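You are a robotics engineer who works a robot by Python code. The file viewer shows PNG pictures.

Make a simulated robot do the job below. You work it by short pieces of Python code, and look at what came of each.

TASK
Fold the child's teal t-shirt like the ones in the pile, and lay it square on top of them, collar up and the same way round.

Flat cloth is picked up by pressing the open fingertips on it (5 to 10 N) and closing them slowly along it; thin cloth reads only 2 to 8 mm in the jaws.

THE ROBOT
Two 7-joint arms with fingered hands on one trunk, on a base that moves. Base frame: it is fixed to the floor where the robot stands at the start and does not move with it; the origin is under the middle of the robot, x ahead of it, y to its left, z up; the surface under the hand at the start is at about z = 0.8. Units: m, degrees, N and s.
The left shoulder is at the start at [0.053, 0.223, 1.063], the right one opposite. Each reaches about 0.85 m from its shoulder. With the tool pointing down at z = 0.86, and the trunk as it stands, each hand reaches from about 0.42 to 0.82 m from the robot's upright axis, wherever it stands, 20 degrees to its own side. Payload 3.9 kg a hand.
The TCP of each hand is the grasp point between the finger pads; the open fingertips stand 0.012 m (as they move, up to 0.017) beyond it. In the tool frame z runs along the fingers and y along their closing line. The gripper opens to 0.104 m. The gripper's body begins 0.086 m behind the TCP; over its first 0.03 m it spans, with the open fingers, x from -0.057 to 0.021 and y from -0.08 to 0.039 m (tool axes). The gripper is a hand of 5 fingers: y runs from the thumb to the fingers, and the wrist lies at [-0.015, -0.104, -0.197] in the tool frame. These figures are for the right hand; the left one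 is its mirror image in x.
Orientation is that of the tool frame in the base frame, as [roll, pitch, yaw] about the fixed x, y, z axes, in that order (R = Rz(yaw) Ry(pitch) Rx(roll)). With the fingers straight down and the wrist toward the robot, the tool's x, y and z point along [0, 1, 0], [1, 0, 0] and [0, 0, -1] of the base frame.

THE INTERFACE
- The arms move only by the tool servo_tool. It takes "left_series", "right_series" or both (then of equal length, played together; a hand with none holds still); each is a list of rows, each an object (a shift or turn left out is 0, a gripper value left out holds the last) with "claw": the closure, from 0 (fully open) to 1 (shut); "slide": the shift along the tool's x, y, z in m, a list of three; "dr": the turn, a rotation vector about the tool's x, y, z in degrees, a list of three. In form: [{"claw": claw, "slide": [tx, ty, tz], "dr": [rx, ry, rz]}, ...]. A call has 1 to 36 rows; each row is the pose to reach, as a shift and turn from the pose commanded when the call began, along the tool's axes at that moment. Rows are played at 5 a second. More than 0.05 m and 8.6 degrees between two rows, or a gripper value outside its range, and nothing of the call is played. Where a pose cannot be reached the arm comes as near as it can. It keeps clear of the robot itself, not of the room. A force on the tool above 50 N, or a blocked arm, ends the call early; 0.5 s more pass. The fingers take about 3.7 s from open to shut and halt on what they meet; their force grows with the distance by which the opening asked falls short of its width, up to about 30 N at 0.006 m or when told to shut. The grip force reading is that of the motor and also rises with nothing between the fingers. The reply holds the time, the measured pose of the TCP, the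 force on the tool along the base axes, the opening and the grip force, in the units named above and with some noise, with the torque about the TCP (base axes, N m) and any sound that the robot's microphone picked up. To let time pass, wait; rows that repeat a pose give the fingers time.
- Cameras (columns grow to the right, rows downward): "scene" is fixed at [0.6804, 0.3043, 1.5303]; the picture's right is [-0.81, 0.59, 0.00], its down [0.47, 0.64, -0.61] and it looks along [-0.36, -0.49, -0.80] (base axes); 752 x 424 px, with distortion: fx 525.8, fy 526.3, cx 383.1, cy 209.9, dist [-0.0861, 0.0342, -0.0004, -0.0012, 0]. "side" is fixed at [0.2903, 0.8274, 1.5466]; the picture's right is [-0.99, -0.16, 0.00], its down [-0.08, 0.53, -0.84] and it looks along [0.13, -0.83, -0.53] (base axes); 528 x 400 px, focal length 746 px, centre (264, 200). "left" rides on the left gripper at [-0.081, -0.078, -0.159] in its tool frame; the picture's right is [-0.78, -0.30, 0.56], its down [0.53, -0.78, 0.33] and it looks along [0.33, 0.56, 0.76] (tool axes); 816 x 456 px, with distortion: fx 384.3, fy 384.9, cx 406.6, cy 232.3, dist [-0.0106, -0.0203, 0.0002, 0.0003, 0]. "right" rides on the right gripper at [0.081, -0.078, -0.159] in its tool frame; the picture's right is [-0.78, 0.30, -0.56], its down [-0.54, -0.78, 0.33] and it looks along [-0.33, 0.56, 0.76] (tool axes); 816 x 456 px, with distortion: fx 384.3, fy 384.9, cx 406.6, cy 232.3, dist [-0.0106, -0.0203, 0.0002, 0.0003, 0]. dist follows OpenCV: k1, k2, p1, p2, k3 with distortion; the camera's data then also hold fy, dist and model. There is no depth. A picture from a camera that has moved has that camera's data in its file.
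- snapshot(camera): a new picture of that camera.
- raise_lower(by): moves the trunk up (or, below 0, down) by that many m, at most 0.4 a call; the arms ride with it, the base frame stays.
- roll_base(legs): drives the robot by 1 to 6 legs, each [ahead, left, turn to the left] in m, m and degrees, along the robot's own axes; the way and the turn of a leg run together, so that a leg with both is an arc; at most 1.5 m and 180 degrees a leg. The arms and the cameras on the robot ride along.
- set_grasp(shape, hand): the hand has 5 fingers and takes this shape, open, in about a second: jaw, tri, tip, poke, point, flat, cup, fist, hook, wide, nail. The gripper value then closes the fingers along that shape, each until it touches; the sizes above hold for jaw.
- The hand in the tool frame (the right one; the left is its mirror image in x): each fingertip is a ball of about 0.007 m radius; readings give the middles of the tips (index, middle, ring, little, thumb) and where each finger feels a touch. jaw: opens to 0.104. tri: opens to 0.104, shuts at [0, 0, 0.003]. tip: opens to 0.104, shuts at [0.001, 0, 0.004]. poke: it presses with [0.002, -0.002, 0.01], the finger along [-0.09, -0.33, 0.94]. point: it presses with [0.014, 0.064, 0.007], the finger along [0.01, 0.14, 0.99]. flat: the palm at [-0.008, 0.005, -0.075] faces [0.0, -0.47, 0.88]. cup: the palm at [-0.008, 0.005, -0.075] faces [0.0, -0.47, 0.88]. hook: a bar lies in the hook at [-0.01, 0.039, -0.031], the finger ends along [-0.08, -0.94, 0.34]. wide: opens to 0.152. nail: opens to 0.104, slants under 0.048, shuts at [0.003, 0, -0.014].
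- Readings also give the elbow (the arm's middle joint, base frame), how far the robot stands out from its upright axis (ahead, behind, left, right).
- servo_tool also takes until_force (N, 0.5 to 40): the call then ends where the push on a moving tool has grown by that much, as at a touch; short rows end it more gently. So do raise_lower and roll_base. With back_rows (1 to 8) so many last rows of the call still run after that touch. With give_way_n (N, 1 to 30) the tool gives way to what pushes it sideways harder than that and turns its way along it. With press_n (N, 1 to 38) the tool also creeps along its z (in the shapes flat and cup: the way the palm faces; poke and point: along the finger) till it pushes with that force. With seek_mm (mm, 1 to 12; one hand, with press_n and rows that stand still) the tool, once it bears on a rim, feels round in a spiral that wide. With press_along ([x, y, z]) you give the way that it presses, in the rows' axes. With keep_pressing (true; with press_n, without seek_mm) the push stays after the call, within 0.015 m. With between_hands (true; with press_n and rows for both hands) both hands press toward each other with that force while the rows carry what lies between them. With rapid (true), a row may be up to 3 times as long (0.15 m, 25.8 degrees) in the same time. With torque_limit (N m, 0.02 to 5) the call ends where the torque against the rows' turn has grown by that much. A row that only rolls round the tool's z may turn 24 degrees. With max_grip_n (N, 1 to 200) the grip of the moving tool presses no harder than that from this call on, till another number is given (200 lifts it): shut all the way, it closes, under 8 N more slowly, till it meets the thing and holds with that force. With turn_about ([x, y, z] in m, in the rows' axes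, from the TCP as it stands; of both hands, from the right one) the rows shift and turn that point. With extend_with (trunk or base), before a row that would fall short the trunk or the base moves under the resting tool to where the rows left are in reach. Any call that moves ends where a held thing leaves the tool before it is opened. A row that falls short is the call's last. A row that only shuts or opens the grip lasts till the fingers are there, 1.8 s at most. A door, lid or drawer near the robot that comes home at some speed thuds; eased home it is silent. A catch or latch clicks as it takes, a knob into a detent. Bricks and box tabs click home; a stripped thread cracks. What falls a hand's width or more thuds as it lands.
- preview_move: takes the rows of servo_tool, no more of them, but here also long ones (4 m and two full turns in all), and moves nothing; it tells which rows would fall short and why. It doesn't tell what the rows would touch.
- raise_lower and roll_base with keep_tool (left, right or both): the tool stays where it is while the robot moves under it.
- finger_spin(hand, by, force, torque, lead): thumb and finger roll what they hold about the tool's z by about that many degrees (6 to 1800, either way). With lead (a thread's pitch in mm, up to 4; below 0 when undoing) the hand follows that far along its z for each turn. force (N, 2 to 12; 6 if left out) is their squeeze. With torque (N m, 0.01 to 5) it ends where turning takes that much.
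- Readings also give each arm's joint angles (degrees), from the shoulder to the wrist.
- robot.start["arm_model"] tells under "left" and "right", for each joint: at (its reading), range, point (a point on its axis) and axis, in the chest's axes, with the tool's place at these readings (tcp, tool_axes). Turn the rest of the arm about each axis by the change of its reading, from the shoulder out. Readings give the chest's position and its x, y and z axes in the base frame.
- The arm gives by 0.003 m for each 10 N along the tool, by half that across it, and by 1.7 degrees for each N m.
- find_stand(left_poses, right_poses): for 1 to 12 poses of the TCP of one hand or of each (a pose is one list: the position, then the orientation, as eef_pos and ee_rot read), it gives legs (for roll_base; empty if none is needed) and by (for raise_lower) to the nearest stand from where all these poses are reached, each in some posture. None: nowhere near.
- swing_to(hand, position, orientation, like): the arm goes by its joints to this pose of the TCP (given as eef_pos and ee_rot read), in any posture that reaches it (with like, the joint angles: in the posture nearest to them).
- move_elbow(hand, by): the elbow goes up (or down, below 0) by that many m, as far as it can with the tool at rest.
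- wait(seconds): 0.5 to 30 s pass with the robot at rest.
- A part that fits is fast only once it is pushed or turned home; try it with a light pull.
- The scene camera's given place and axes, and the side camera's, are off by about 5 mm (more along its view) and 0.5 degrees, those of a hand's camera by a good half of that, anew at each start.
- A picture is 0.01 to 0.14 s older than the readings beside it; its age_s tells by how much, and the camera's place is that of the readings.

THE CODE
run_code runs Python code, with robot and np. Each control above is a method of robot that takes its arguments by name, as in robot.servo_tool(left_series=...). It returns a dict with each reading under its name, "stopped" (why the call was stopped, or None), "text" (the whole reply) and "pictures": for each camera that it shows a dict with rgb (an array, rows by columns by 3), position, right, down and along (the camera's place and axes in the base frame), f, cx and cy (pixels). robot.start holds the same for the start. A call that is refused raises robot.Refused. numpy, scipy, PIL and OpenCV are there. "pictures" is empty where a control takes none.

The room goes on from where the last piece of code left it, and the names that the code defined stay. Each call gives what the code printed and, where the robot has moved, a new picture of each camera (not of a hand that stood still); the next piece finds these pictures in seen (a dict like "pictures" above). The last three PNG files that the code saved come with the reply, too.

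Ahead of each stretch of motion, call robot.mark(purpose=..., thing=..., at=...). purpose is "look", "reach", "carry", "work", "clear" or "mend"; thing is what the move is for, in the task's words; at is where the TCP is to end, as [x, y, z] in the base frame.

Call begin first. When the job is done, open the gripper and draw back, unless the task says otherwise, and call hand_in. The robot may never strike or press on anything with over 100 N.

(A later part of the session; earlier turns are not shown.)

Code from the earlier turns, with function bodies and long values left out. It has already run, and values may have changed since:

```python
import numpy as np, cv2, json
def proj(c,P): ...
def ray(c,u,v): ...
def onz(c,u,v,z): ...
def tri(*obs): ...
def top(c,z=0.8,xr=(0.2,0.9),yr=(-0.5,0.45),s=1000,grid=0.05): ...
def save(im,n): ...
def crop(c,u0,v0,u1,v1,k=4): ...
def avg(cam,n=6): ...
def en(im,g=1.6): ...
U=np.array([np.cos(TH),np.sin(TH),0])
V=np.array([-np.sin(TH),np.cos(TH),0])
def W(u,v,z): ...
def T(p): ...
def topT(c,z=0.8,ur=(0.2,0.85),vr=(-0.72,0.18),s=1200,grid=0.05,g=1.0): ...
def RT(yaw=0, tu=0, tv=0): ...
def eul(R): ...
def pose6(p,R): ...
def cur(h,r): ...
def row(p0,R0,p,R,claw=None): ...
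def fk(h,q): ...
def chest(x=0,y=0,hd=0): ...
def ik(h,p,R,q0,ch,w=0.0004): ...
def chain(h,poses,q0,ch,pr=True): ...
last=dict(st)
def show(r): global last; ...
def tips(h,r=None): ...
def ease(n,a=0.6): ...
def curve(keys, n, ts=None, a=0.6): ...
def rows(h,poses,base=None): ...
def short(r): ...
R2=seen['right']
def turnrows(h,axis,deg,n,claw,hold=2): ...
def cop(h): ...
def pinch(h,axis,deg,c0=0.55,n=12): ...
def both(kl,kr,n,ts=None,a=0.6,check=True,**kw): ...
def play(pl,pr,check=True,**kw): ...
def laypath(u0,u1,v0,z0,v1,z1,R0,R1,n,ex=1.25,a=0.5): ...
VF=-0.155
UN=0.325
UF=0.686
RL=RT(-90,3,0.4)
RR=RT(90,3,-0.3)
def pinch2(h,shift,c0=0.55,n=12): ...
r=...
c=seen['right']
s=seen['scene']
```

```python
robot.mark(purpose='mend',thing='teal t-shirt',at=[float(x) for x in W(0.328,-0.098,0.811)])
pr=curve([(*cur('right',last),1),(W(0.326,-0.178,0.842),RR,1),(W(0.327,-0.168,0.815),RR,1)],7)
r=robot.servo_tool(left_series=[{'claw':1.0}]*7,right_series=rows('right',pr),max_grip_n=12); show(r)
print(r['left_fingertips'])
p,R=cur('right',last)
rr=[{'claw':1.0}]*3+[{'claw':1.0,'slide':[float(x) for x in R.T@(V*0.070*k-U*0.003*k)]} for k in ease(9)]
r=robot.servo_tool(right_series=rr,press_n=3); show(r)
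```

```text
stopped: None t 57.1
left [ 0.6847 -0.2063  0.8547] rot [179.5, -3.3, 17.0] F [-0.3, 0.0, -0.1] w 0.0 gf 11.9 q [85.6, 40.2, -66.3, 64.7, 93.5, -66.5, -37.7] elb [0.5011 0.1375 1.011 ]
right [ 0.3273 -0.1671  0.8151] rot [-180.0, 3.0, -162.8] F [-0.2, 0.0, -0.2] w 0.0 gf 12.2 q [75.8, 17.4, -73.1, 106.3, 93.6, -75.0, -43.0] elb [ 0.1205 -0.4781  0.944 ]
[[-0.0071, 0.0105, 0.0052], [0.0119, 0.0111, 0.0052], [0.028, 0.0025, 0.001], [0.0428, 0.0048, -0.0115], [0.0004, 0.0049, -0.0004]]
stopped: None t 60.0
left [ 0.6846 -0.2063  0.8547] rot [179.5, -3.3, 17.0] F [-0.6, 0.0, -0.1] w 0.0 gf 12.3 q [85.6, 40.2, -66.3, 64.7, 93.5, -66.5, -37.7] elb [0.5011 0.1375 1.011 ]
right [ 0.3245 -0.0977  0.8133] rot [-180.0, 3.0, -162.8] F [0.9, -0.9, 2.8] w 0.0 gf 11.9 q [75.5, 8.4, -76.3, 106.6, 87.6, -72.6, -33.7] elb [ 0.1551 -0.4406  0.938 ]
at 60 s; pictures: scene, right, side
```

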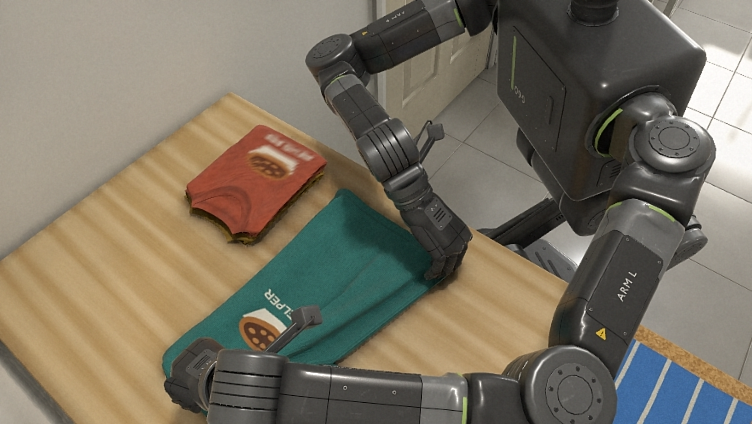

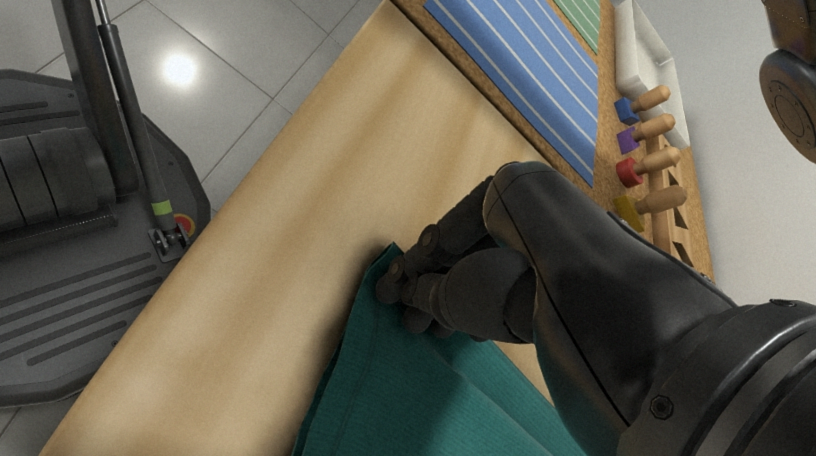

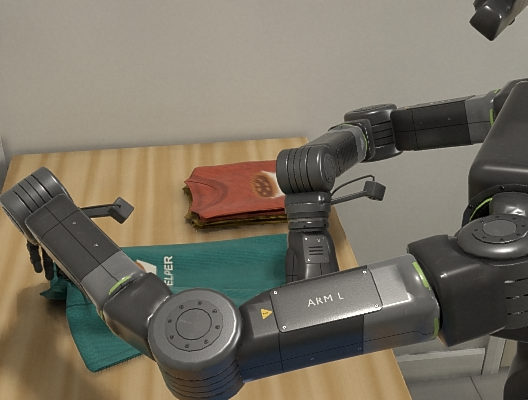

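```python
c=avg('right',3);l=avg('left',3);s=avg('scene',3)
print(last['left_fingertips']);print(last['right_fingertips'])
save(en(crop(c,260,220,580,456,4),2.0),'a.png'); save(en(crop(l,300,130,816,456,3),1.6),'c.png')
save(np.hstack([topT(k,0.806,(0.25,0.78),(-0.42,0.02),1200,g=1.3) for k in(s,l,c)]),'b.png')
print(T(onz(c,393,242,0.803)))
```

```text
[[-0.0071, 0.0105, 0.0052], [0.0119, 0.0111, 0.0052], [0.028, 0.0025, 0.001], [0.0432, 0.0041, -0.0121], [0.0004, 0.0049, -0.0004]]
[[0.0079, 0.0017, 0.0043], [-0.0094, -0.0058, 0.0001], [-0.028, -0.0008, 0.0006], [-0.0431, 0.0027, -0.0126], [-0.001, 0.0076, -0.0002]]
[ 0.3127 -0.0639  0.803 ]
at 60 s; pictures: a.png, c.png, b.png
```

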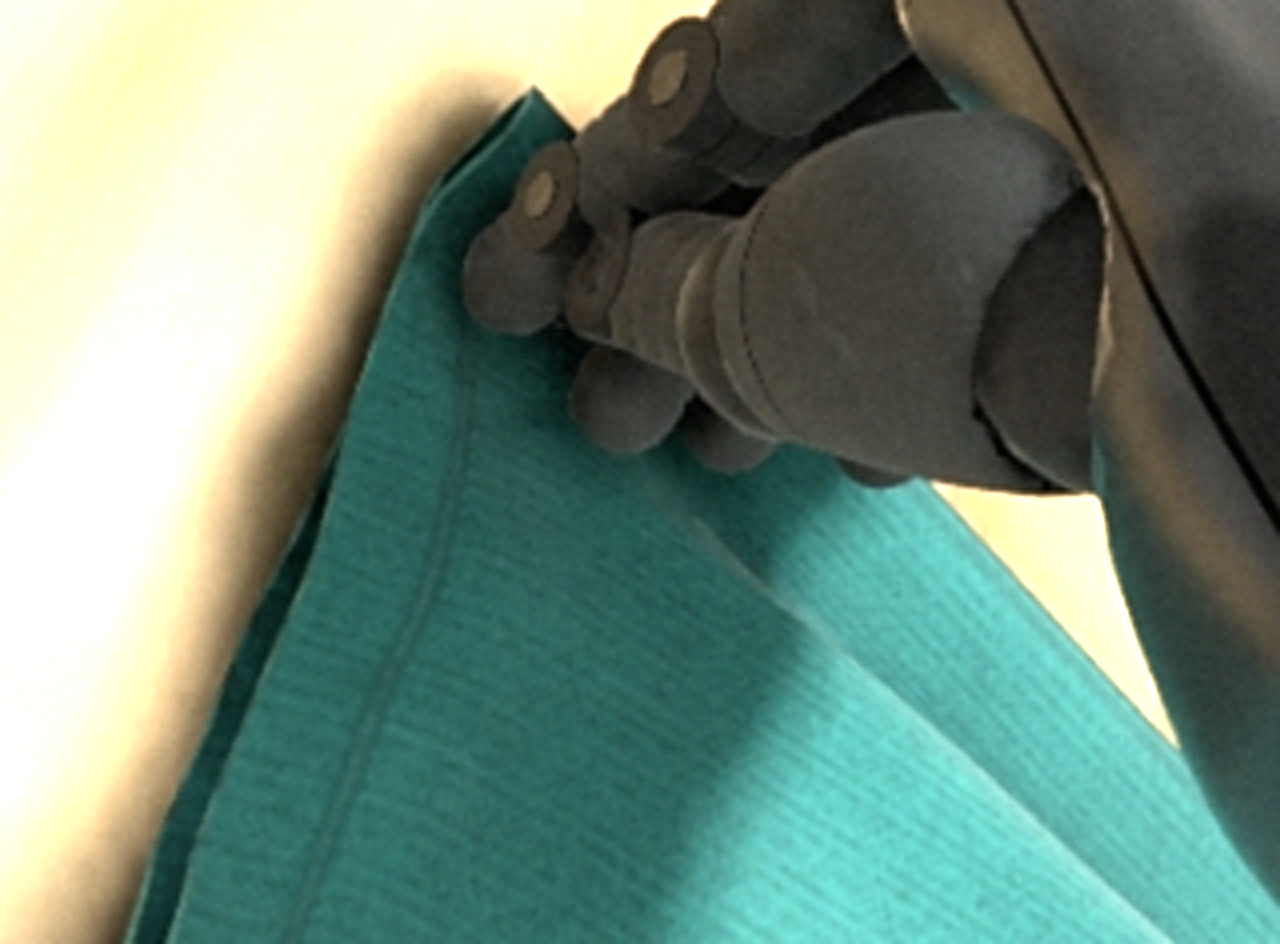

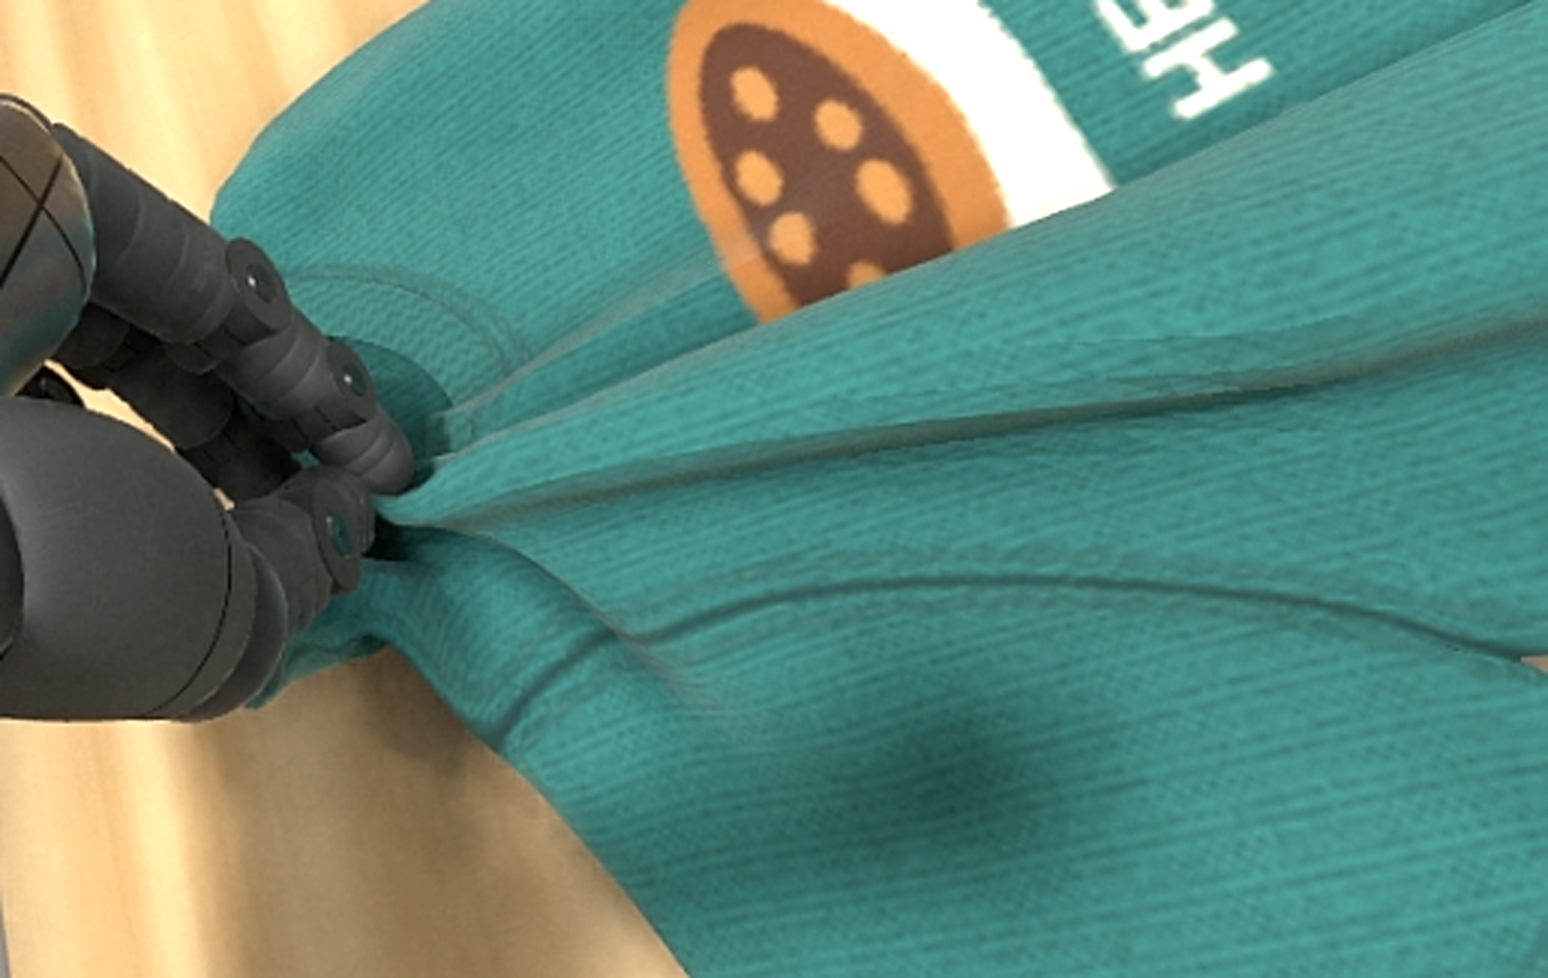

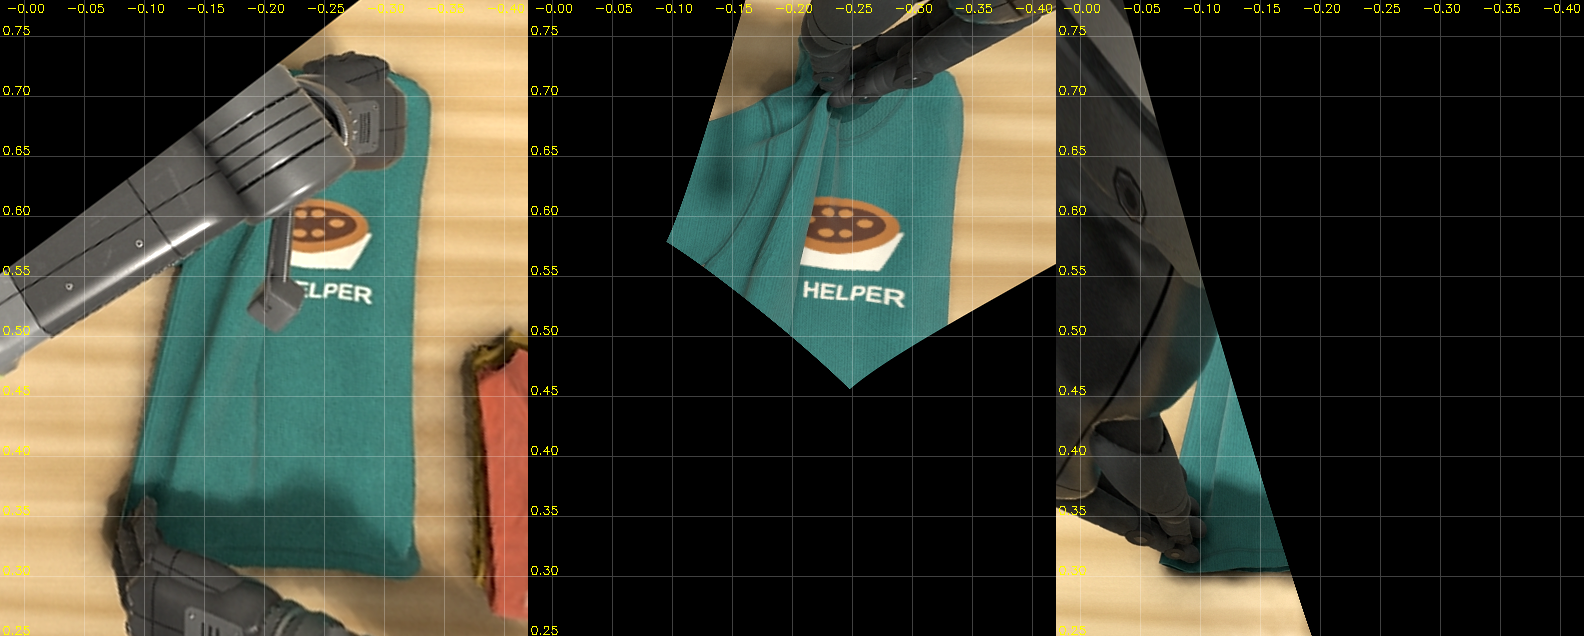

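```python
UN=0.333
robot.mark(purpose='mend',thing='teal t-shirt',at=[float(x) for x in W(UN,-0.155,0.813)])
RR=RT(90,3,0.0)
pr=curve([(*cur('right',last),1),(W(0.326,-0.102,0.835),RR,1),(W(0.331,-0.140,0.838),RR,0.62),(W(UN,-0.155,0.818),RR,0.52)],13,ts=[0,2.5,8,13],a=0.2)
r=play(None,pr)
r=robot.servo_tool(right_series=[{'claw':0.52}]*5,press_n=7); show(r); print(cop('right')); print(tips('right'))
```

```text
stopped: None t 63.1
left [ 0.6845 -0.2061  0.8552] rot [179.5, -3.3, 17.0] F [-0.1, 0.0, -0.1] w 0.0 gf 11.6 q [85.6, 40.3, -66.3, 64.7, 93.5, -66.5, -37.7] elb [0.5011 0.1375 1.011 ]
right [ 0.3322 -0.1546  0.8165] rot [-180.0, 2.9, -163.2] F [-0.3, -0.2, 0.2] w 0.0459 gf 0.2 q [75.3, 15.1, -72.7, 105.5, 92.0, -75.4, -41.2] elb [ 0.1285 -0.4691  0.94  ]
stopped: None t 64.6
left [ 0.6843 -0.2063  0.855 ] rot [179.5, -3.3, 17.0] F [-0.2, 0.1, -0.1] w 0.0 gf 12.3 q [85.6, 40.2, -66.3, 64.6, 93.5, -66.5, -37.8] elb [0.5021 0.1372 1.011 ]
right [ 0.3333 -0.1549  0.813 ] rot [179.9, 3.1, -163.1] F [-0.4, -0.7, 7.6] w 0.0504 gf 0.1 q [74.9, 15.1, -72.8, 105.1, 91.8, -75.2, -41.9] elb [ 0.1278 -0.4678  0.938 ]
[-0.0008 -0.0104 -0.0008]
[[ 0.3276 -0.1228  0.8081]
 [ 0.3438 -0.1234  0.8108]
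 [ 0.3612 -0.122   0.8133]
 [ 0.3758 -0.1209  0.8266]
 [ 0.3336 -0.1888  0.8097]]
at 65 s; pictures: scene, right, side
```

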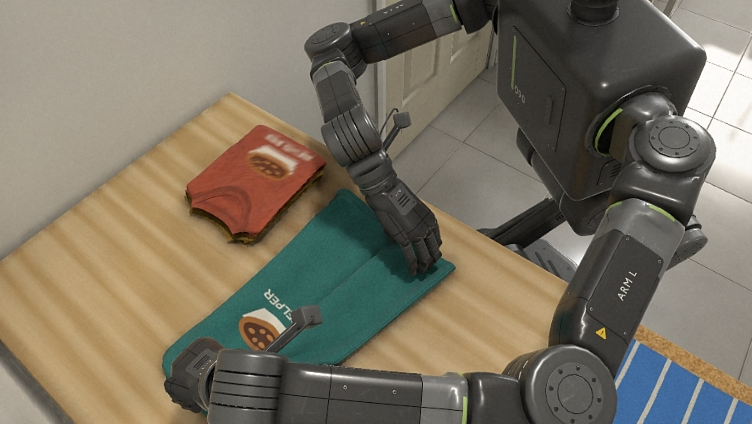

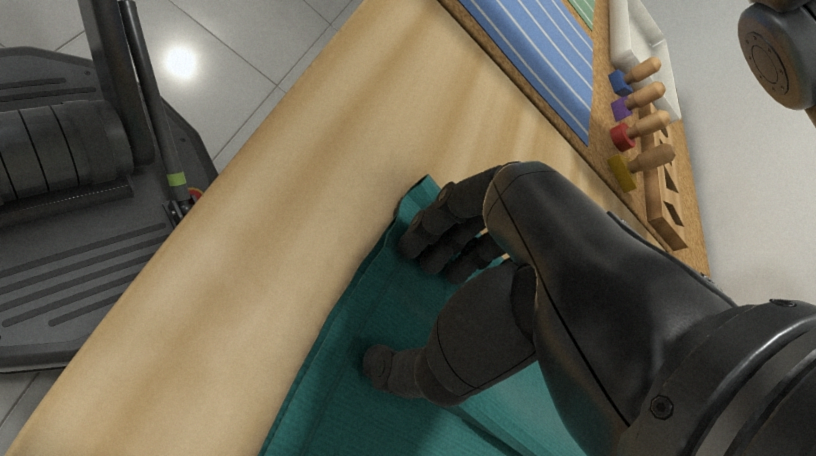

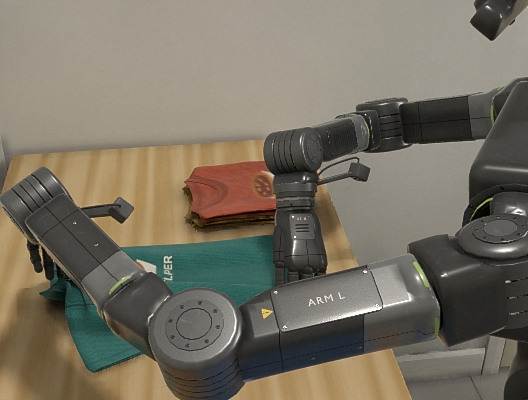

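```python
robot.mark(purpose='mend',thing='teal t-shirt',at=[float(x) for x in W(UN,-0.207,0.855)])
r=robot.servo_tool(right_series=pinch2('right',-0.015*V,c0=0.52,n=13),press_n=7,max_grip_n=12); show(r); print(r['right_fingertips'])
save(en(crop(robot.snapshot(camera='right')['pictures']['right'],290,170,490,400,4),2.0),'a.png')
pr=curve([(*cur('right',last),1),(W(UN-0.001,-0.178,0.83),RR,1),(W(UN-0.003,-0.207,0.855),RR,1)],7)
r=play(None,pr); print(r['right_fingertips'])
save(en(crop(robot.snapshot(camera='right')['pictures']['right'],260,170,560,456,4),2.0),'b.png')
```

```text
stopped: None t 68.0
left [ 0.6844 -0.2061  0.8553] rot [179.5, -3.3, 17.0] F [-0.1, 0.2, 0.0] w 0.0 gf 11.9 q [85.6, 40.2, -66.3, 64.6, 93.5, -66.5, -37.7] elb [0.5021 0.1372 1.011 ]
right [ 0.3335 -0.1693  0.812 ] rot [179.4, 3.1, -163.2] F [-0.1, 1.5, 6.7] w 0.0111 gf 12.1 q [74.4, 17.1, -71.9, 104.8, 93.0, -75.6, -44.3] elb [ 0.1191 -0.4756  0.937 ]
[[0.0066, 0.0115, 0.0031], [-0.011, 0.0102, 0.0033], [-0.0273, 0.0077, 0.0011], [-0.0424, 0.0089, -0.0123], [0.0006, -0.0045, 0.0012]]
stopped: None t 70.1
left [ 0.6845 -0.2061  0.8552] rot [179.5, -3.3, 17.0] F [0.0, 0.0, 0.1] w 0.0 gf 12.3 q [85.6, 40.3, -66.3, 64.8, 93.5, -66.5, -37.7] elb [0.5014 0.1385 1.011 ]
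right [ 0.3294 -0.207   0.8521] rot [-179.7, 2.8, -163.1] F [-0.1, 0.1, -0.1] w 0.0087 gf 11.8 q [78.1, 20.8, -67.5, 105.5, 98.7, -80.7, -45.3] elb [ 0.1092 -0.4945  0.96  ]
[[0.0059, 0.0097, 0.0023], [-0.0101, 0.01, 0.0032], [-0.0278, 0.0057, 0.0008], [-0.043, 0.0082, -0.0114], [0.0006, -0.0059, 0.0017]]
at 70 s; pictures: scene, right, side, a.png, b.png
```

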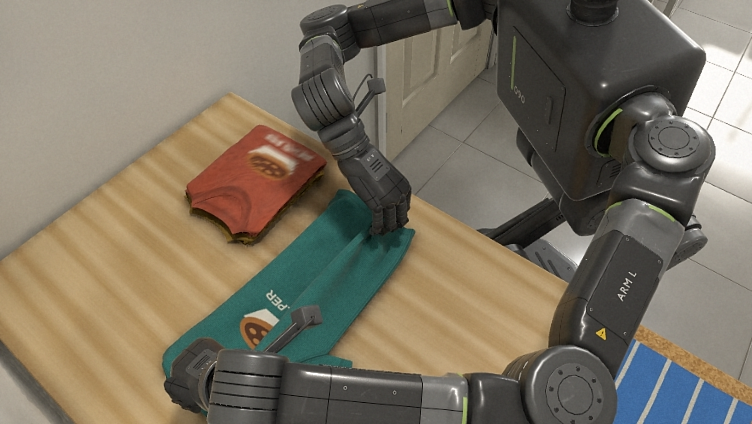

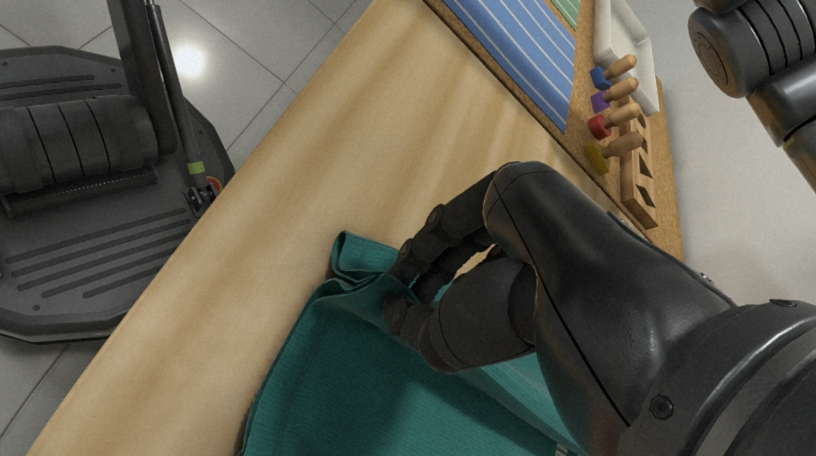

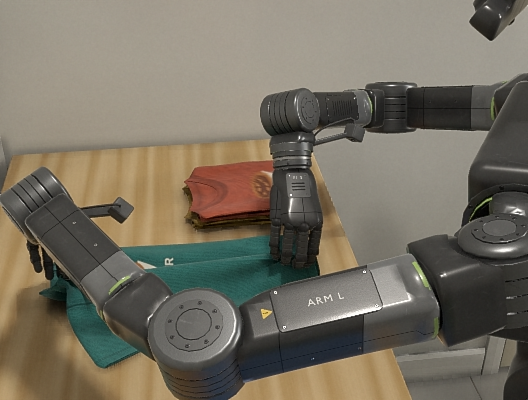

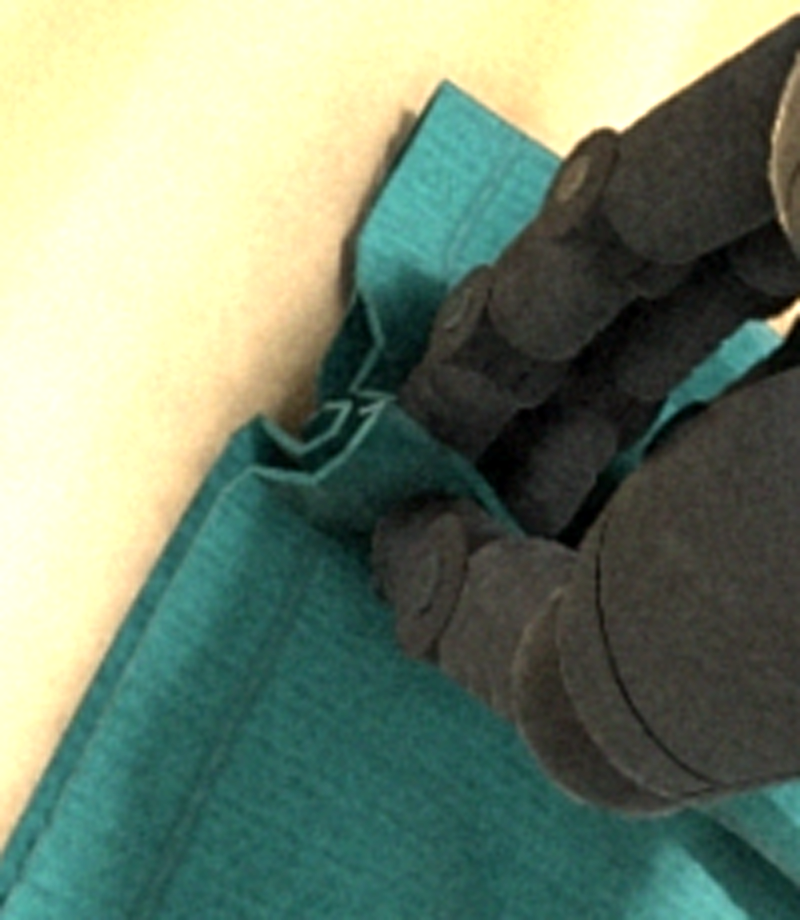

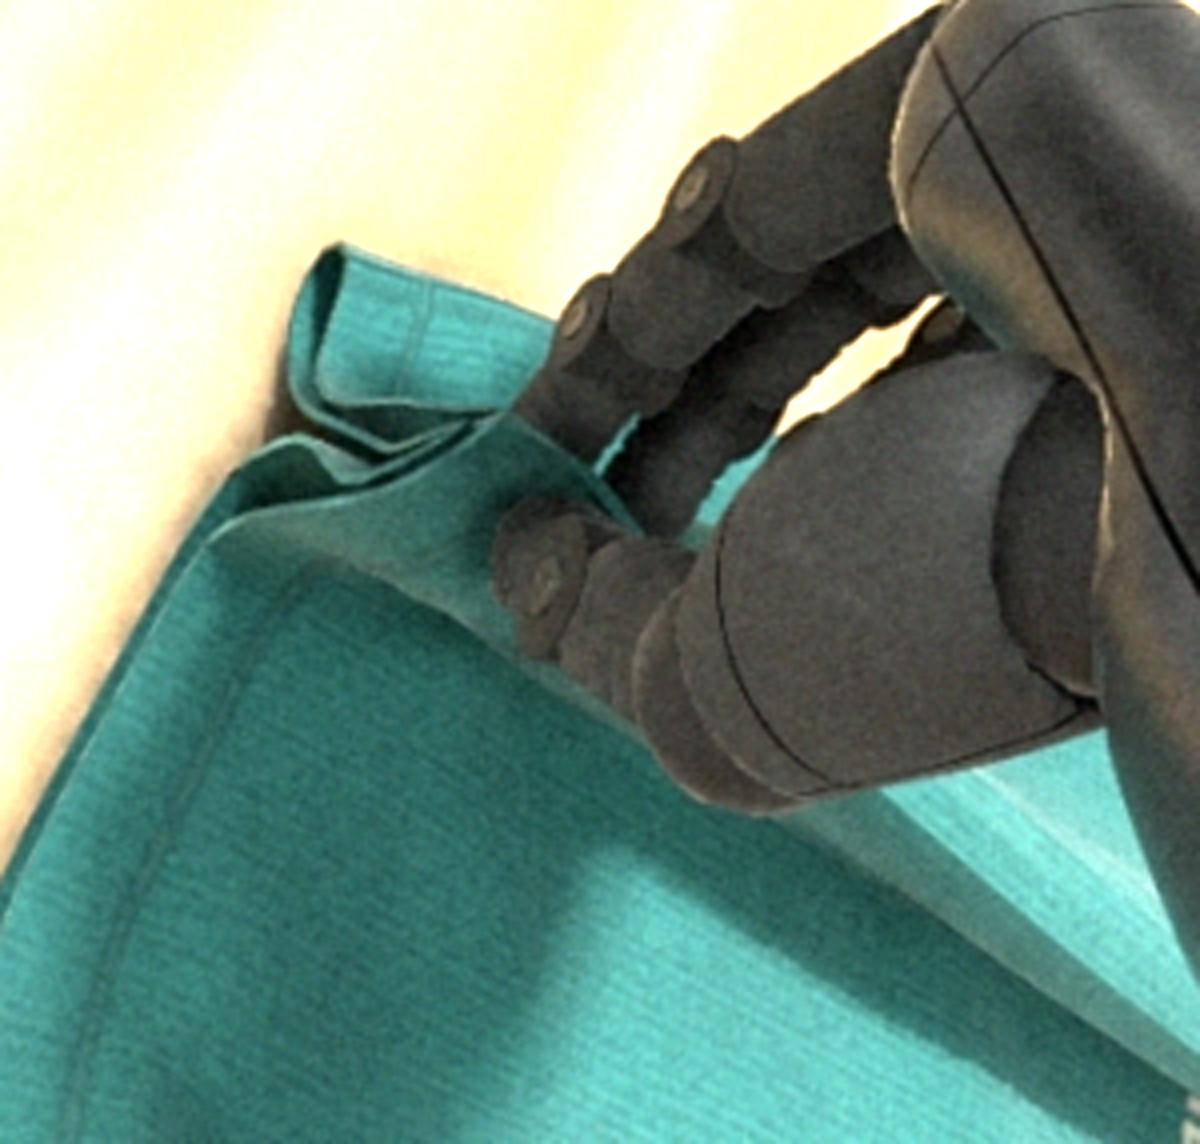

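```python
robot.mark(purpose='work',thing='teal t-shirt',at=[float(x) for x in W(0.326,-0.318,0.992)])
r=both([(W(0.686,-0.255,0.912),RT(-90,4,2),1),(W(0.687,-0.320,0.995),RT(-90,6,4),1)],
       [(W(0.327,-0.255,0.910),RR,1),(W(0.326,-0.316,0.992),RT(90,3,2),1)],16,ts=[0,7,16])
print(r['left_fingertips'],r['right_fingertips'])
```

```text
stopped: None t 74.1
left [ 0.687  -0.3212  0.9954] rot [176.1, -6.0, 17.2] F [-0.5, 0.0, -0.1] w 0.0 gf 11.9 q [102.7, 18.2, -63.5, 37.7, 90.5, -73.7, -39.8] elb [0.4856 0.0115 1.093 ]
right [ 0.326  -0.3172  0.992 ] rot [-178.0, 3.0, -162.9] F [0.2, -0.1, -0.4] w 0.0087 gf 12.1 q [92.6, 27.0, -56.6, 94.4, 114.9, -98.2, -51.3] elb [ 0.0916 -0.5247  1.042 ]
[[-0.0071, 0.0105, 0.0052], [0.0119, 0.0111, 0.0052], [0.028, 0.0025, 0.001], [0.0432, 0.0041, -0.0121], [0.0004, 0.0049, -0.0004]] [[0.0059, 0.0097, 0.0023], [-0.0101, 0.01, 0.0032], [-0.0278, 0.0057, 0.0008], [-0.043, 0.0082, -0.0114], [0.0006, -0.0059, 0.0017]]
at 74 s; pictures: scene, right, left, side
```

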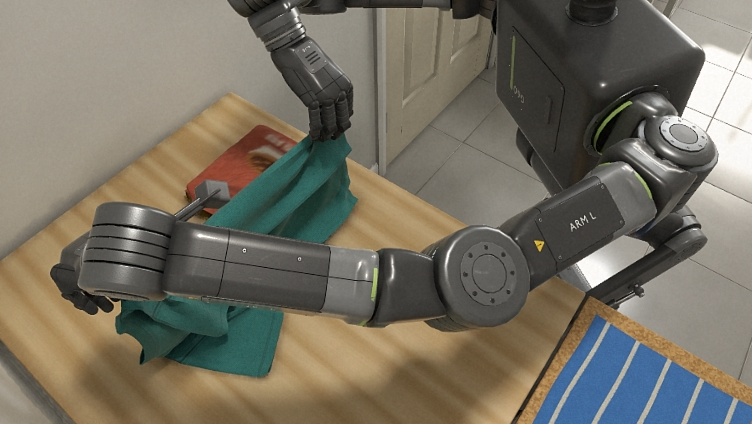

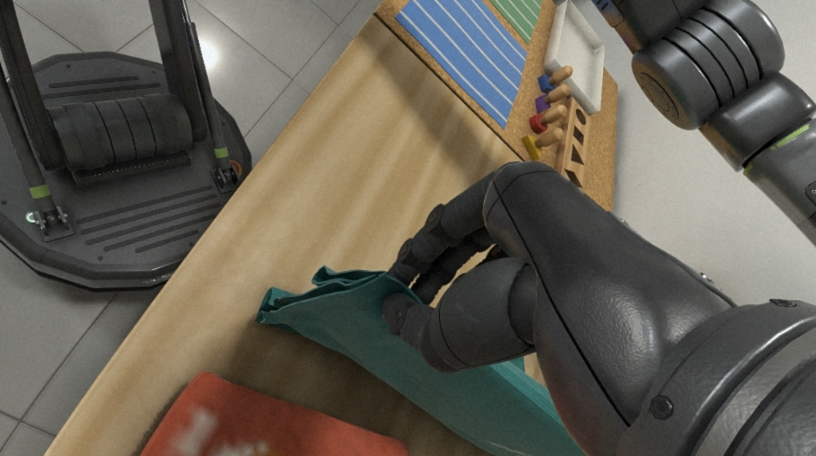

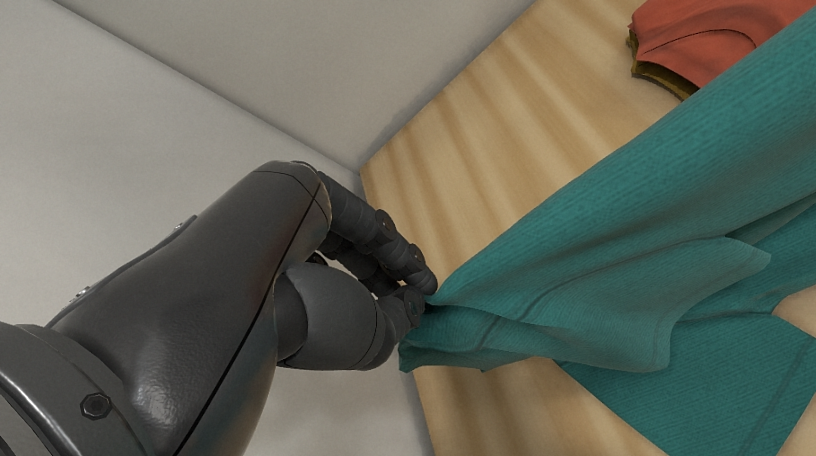

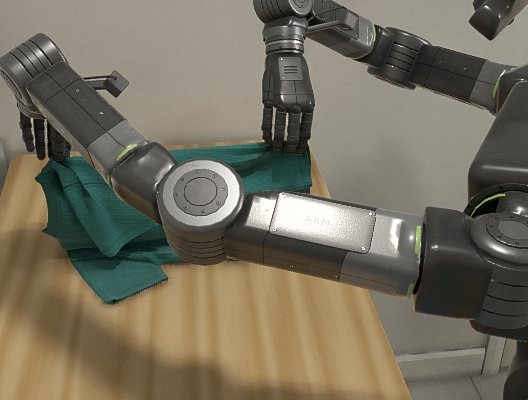

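```python
s=avg('scene',3);d=avg('side',3);l=seen['left'];c=seen['right']
save(en(crop(s,90,120,380,400,4),1.7),'a.png');save(en(crop(d,20,130,330,320,5),1.7),'b.png');save(en(crop(c,230,230,480,400,5),2.0),'c.png')
print('tipL',tri((l,665,369),(d,108,257)),tri((l,770,259),(d,125,240)))
save(topT(d,0.803,(0.25,0.78),(-0.42,0.02),1200,g=1.3),'d.png')
print('sleeve1',T(onz(s,266,376,0.803)),T(onz(s,283,315,0.803)),T(onz(d,110,303,0.803)),T(onz(d,166,276,0.803)))
print('hem',T(onz(c,256,320,0.803)),T(onz(c,272,288,0.803)),T(onz(s,358,200,0.803)))
```

```text
tipL (array([ 0.67930086, -0.0767498 ,  0.83600436]), [0.0049, 0.0049]) (array([ 0.63135805, -0.10507496,  0.86964505]), [0.0316, 0.0316])
sleeve1 [ 0.6313 -0.1956  0.803 ] [ 0.5469 -0.2414  0.803 ] [ 0.6302 -0.1983  0.803 ] [ 0.5434 -0.2533  0.803 ]
hem [ 0.305  -0.3169  0.803 ] [ 0.3032 -0.2862  0.803 ] [ 0.3044 -0.2883  0.803 ]
at 75 s; pictures: b.png, c.png, d.png
```

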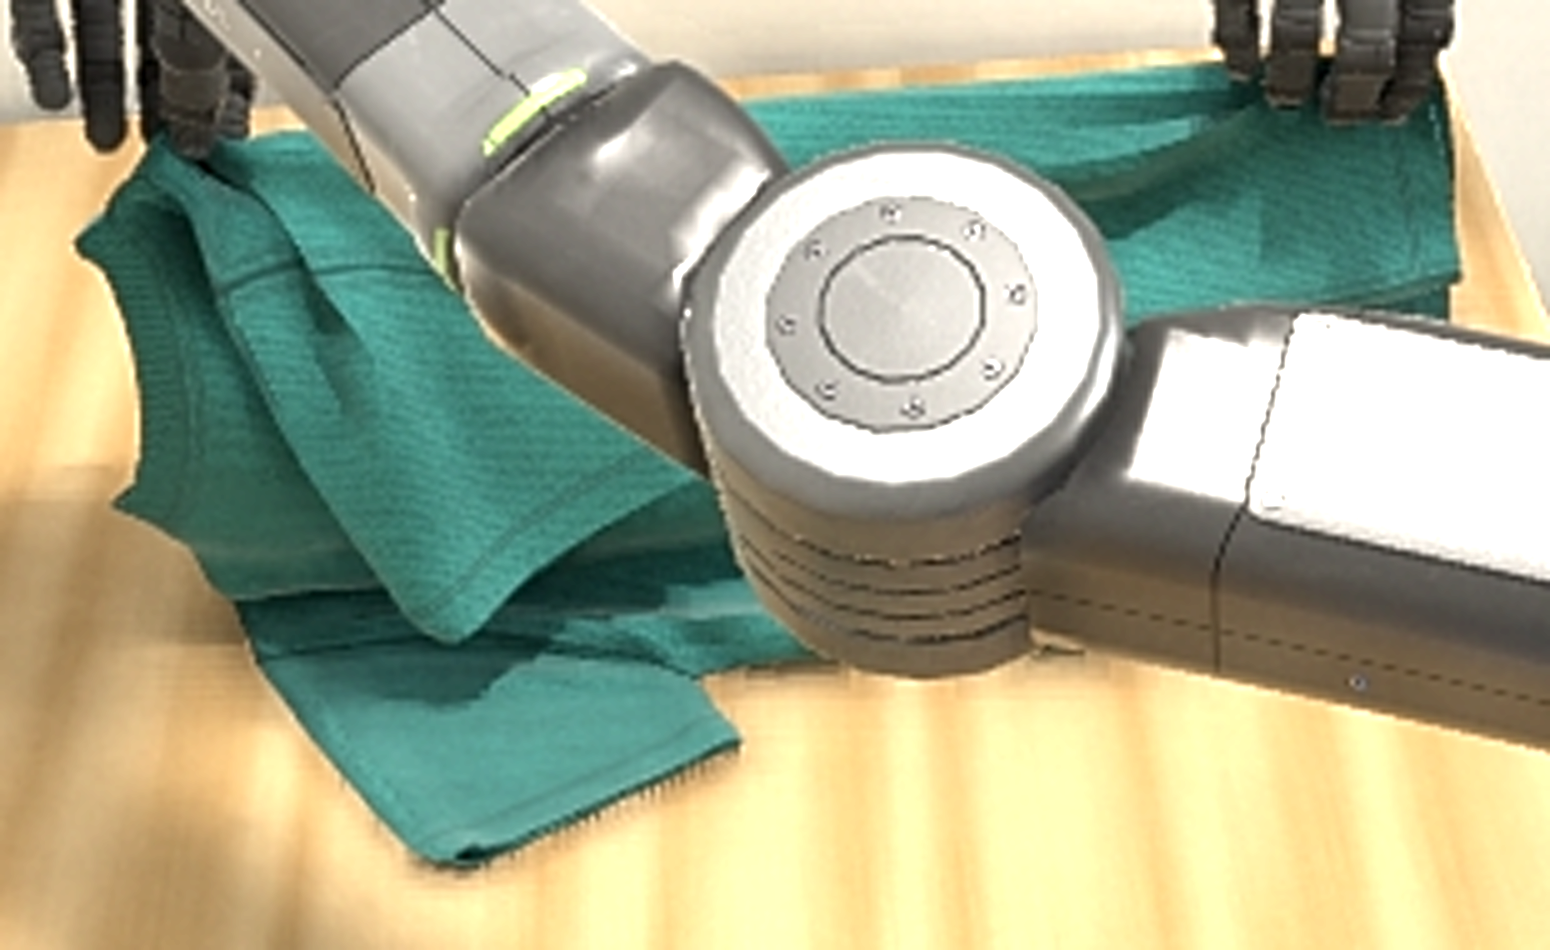

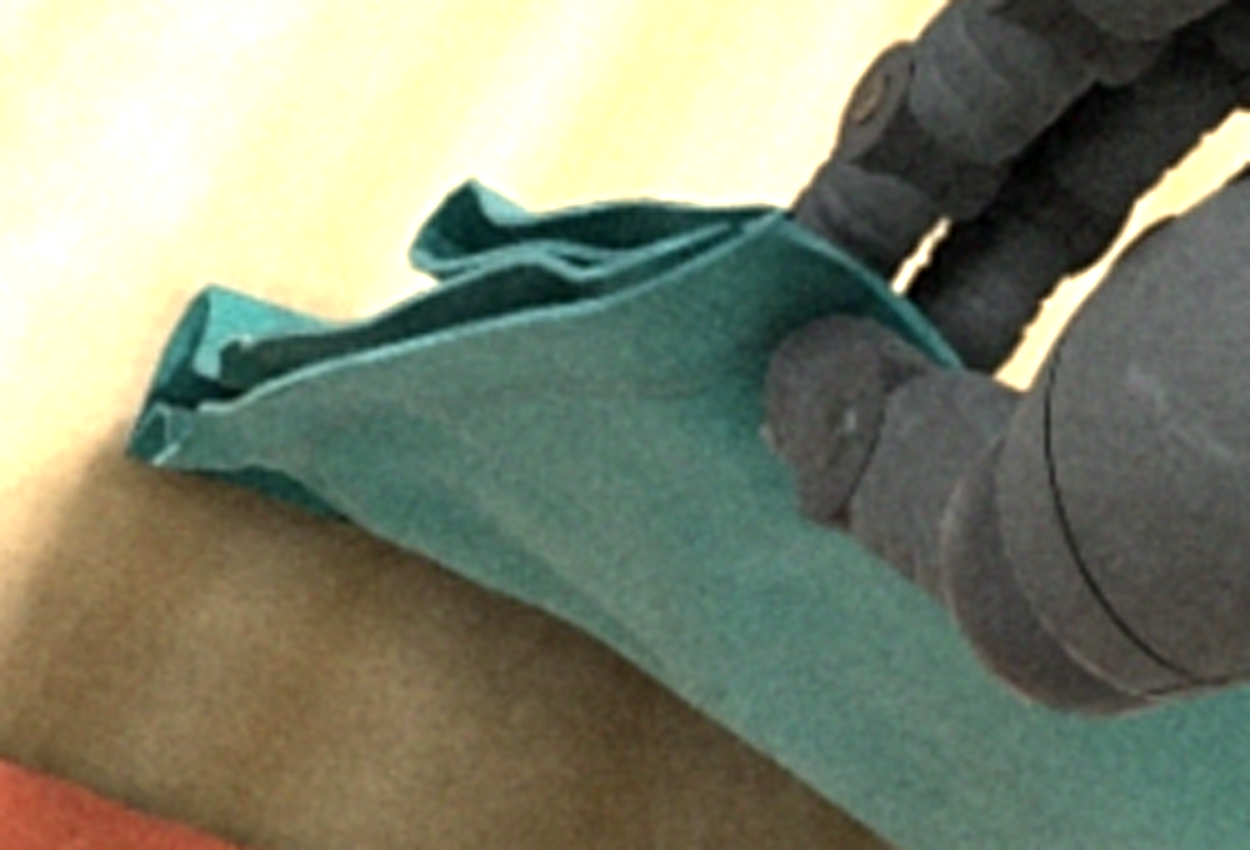

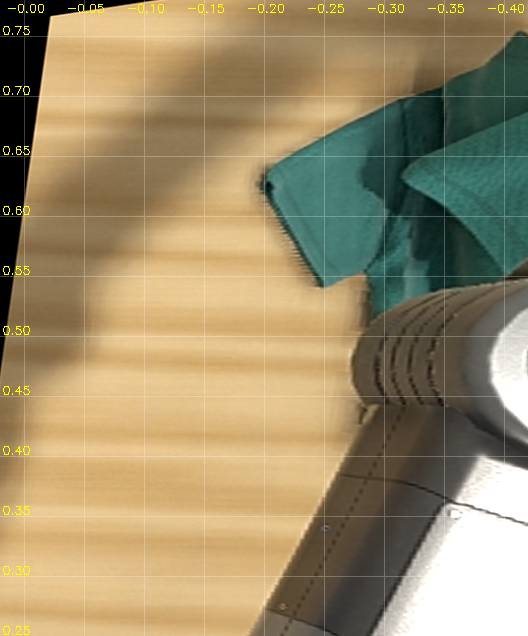

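```python
robot.mark(purpose='work',thing='teal t-shirt',at=[float(x) for x in W(0.326,-0.19,0.822)])
pl=curve([(*cur('left',last),1),(W(0.687,-0.360,0.976),RT(-90,6,20),1)],6,a=0.8)
pr=curve([(*cur('right',last),1),(W(0.326,-0.354,0.974),RT(90,3,9),1)],6,a=0.8)
pl+=curve([pl[-1],(W(0.687,-0.258,0.876),RT(-90,4,30),1)],8,a=0.3)
pr+=curve([pr[-1],(W(0.326,-0.256,0.874),RT(90,3,32),1)],8,a=0.3)
r=play(pl,pr)
if r:
    save(en(crop(avg('right',3),230,200,520,440,4),2.0),'a.png')
```

```text
stopped: None t 78.4
left [ 0.6872 -0.2575  0.8757] rot [149.9, -3.5, 19.2] F [-0.3, -0.1, 0.1] w 0.0 gf 12.0 q [70.4, 40.9, -49.2, 67.9, 107.4, -47.5, -53.3] elb [0.4848 0.1561 0.952 ]
right [ 0.3262 -0.2551  0.8737] rot [-147.9, 2.6, -161.5] F [0.3, -0.5, -0.1] w 0.0075 gf 11.9 q [92.7, 14.0, -77.2, 107.4, 88.1, -97.0, -34.0] elb [ 0.1521 -0.4773  1.034 ]
at 79 s; pictures: scene, right, left, side, a.png
```

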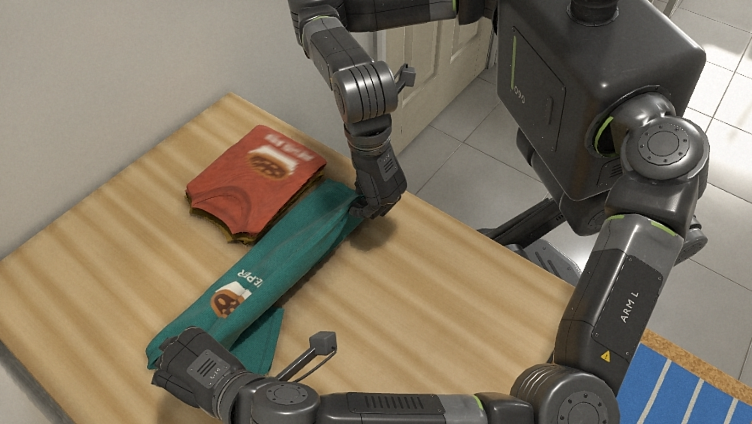

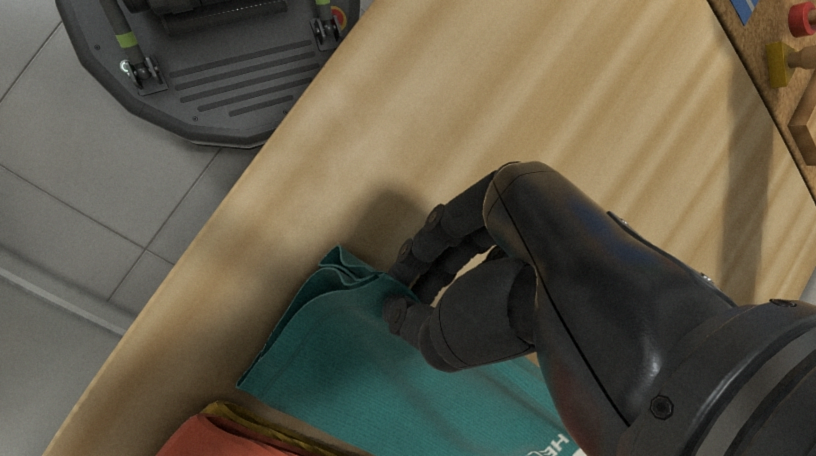

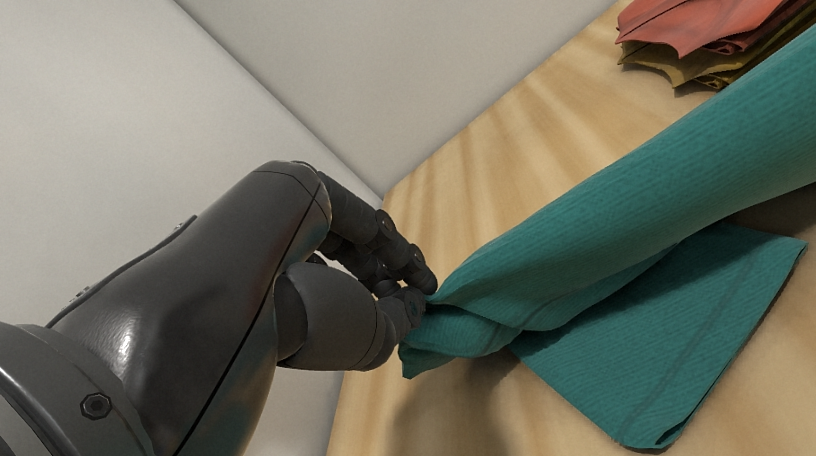

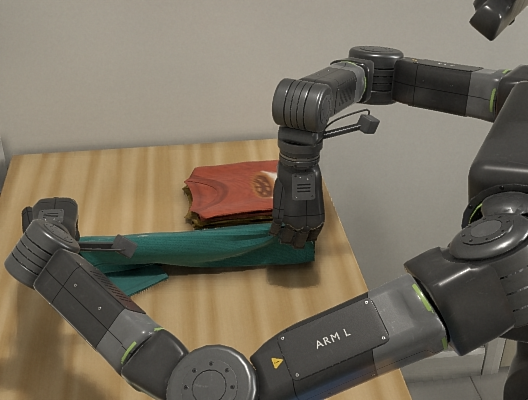

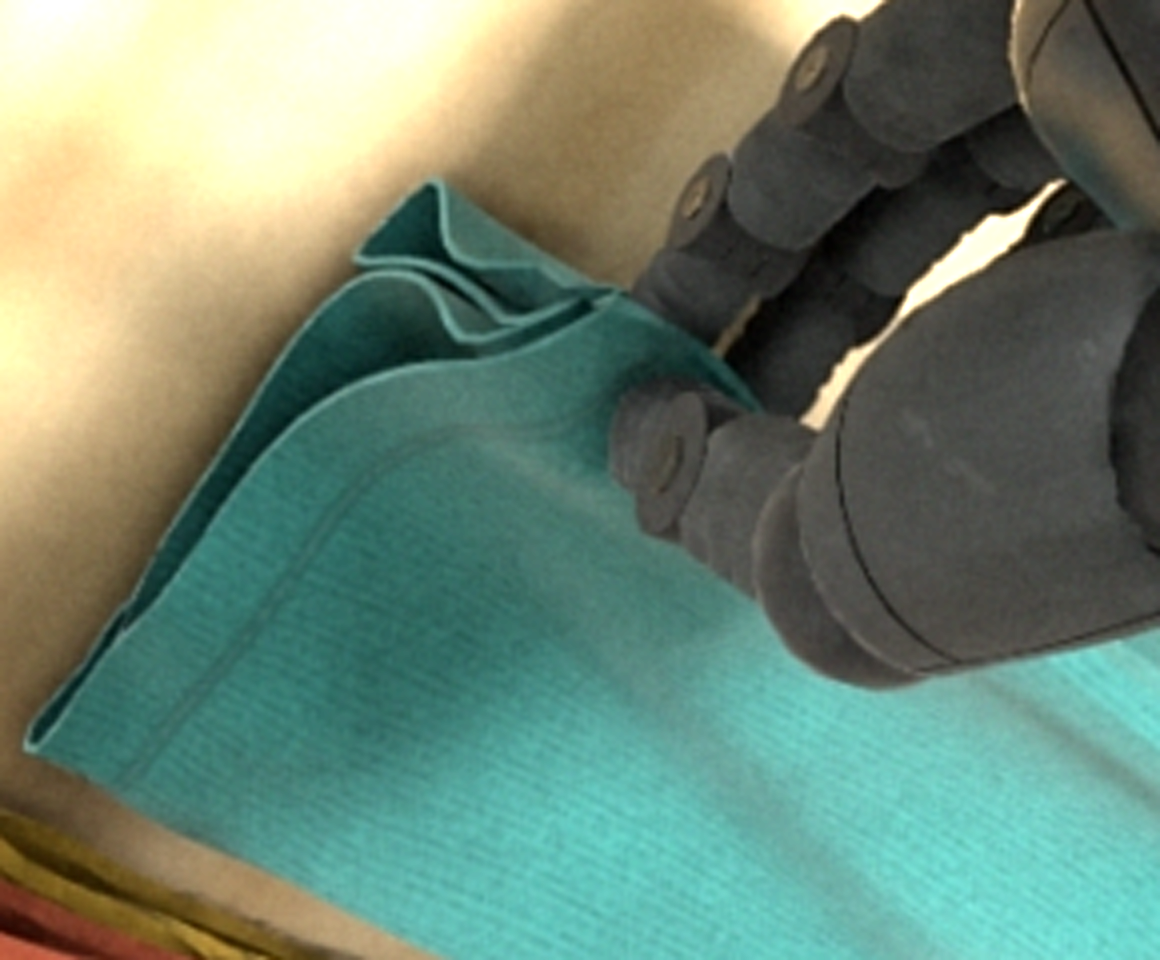

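```python
c=seen['right'];s=seen['scene']
print('crease hem',T(onz(c,237,387,0.806)),T(onz(s,326,181,0.806)))
for z in(0.803,0.81,0.82): print(z,T(onz(c,338,245,z)),T(onz(c,319,265,z)))
print('seam',tri((c,338,245),(seen['side'],314,260)))
save(np.hstack([topT(seen[k],0.806,(0.25,0.78),(-0.45,-0.05),1300,g=1.3) for k in('scene','left','right')]),'b.png')
print('yellow base',T(onz(R2,561,148,0.815)),'red base',T(onz(R2,565,121,0.815)),'yellow peg top',T(onz(R2,596,131,0.86)),'red peg top',T(onz(R2,597,105,0.86)))
ch=(np.array(last['chest position']),np.array(last['chest axes']).T)
chain('left',[(W(0.687,-0.19,0.822),RT(-90,4,t)) for t in(30,22,15)],last['left_joint angles'],ch)
```

```text
crease hem [ 0.3002 -0.3599  0.806 ] [ 0.3065 -0.3604  0.806 ]
0.803 [ 0.3017 -0.2526  0.803 ] [ 0.299  -0.2699  0.803 ]
0.81 [ 0.2998 -0.2522  0.81  ] [ 0.2972 -0.269   0.81  ]
0.82 [ 0.2971 -0.2517  0.82  ] [ 0.2947 -0.2678  0.82  ]
seam (array([ 0.36166154, -0.15366799,  0.80960849]), [0.0011, 0.0011])
yellow base [0.5543 0.1301 0.815 ] red base [0.5574 0.1978 0.815 ] yellow peg top [0.5688 0.1514 0.86  ] red peg top [0.5699 0.2157 0.86  ]
left [ 0.687 -0.19   0.822] [ 59.  47. -44.  71. 114. -48. -64.] err 0.000 0.0 elbow [0.47 0.21 0.93] wrist [ 0.69 -0.    0.94]
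left [ 0.687 -0.19   0.822] [ 65.  47. -50.  71. 106. -51. -55.] err 0.000 0.0 elbow [0.48 0.2  0.94] wrist [ 0.69 -0.02  0.97]
left [ 0.687 -0.19   0.822] [ 70.  46. -54.  70. 100. -55. -49.] err 0.000 0.0 elbow [0.48 0.19 0.96] wrist [ 0.69 -0.04  0.99]
at 79 s; pictures: b.png
```

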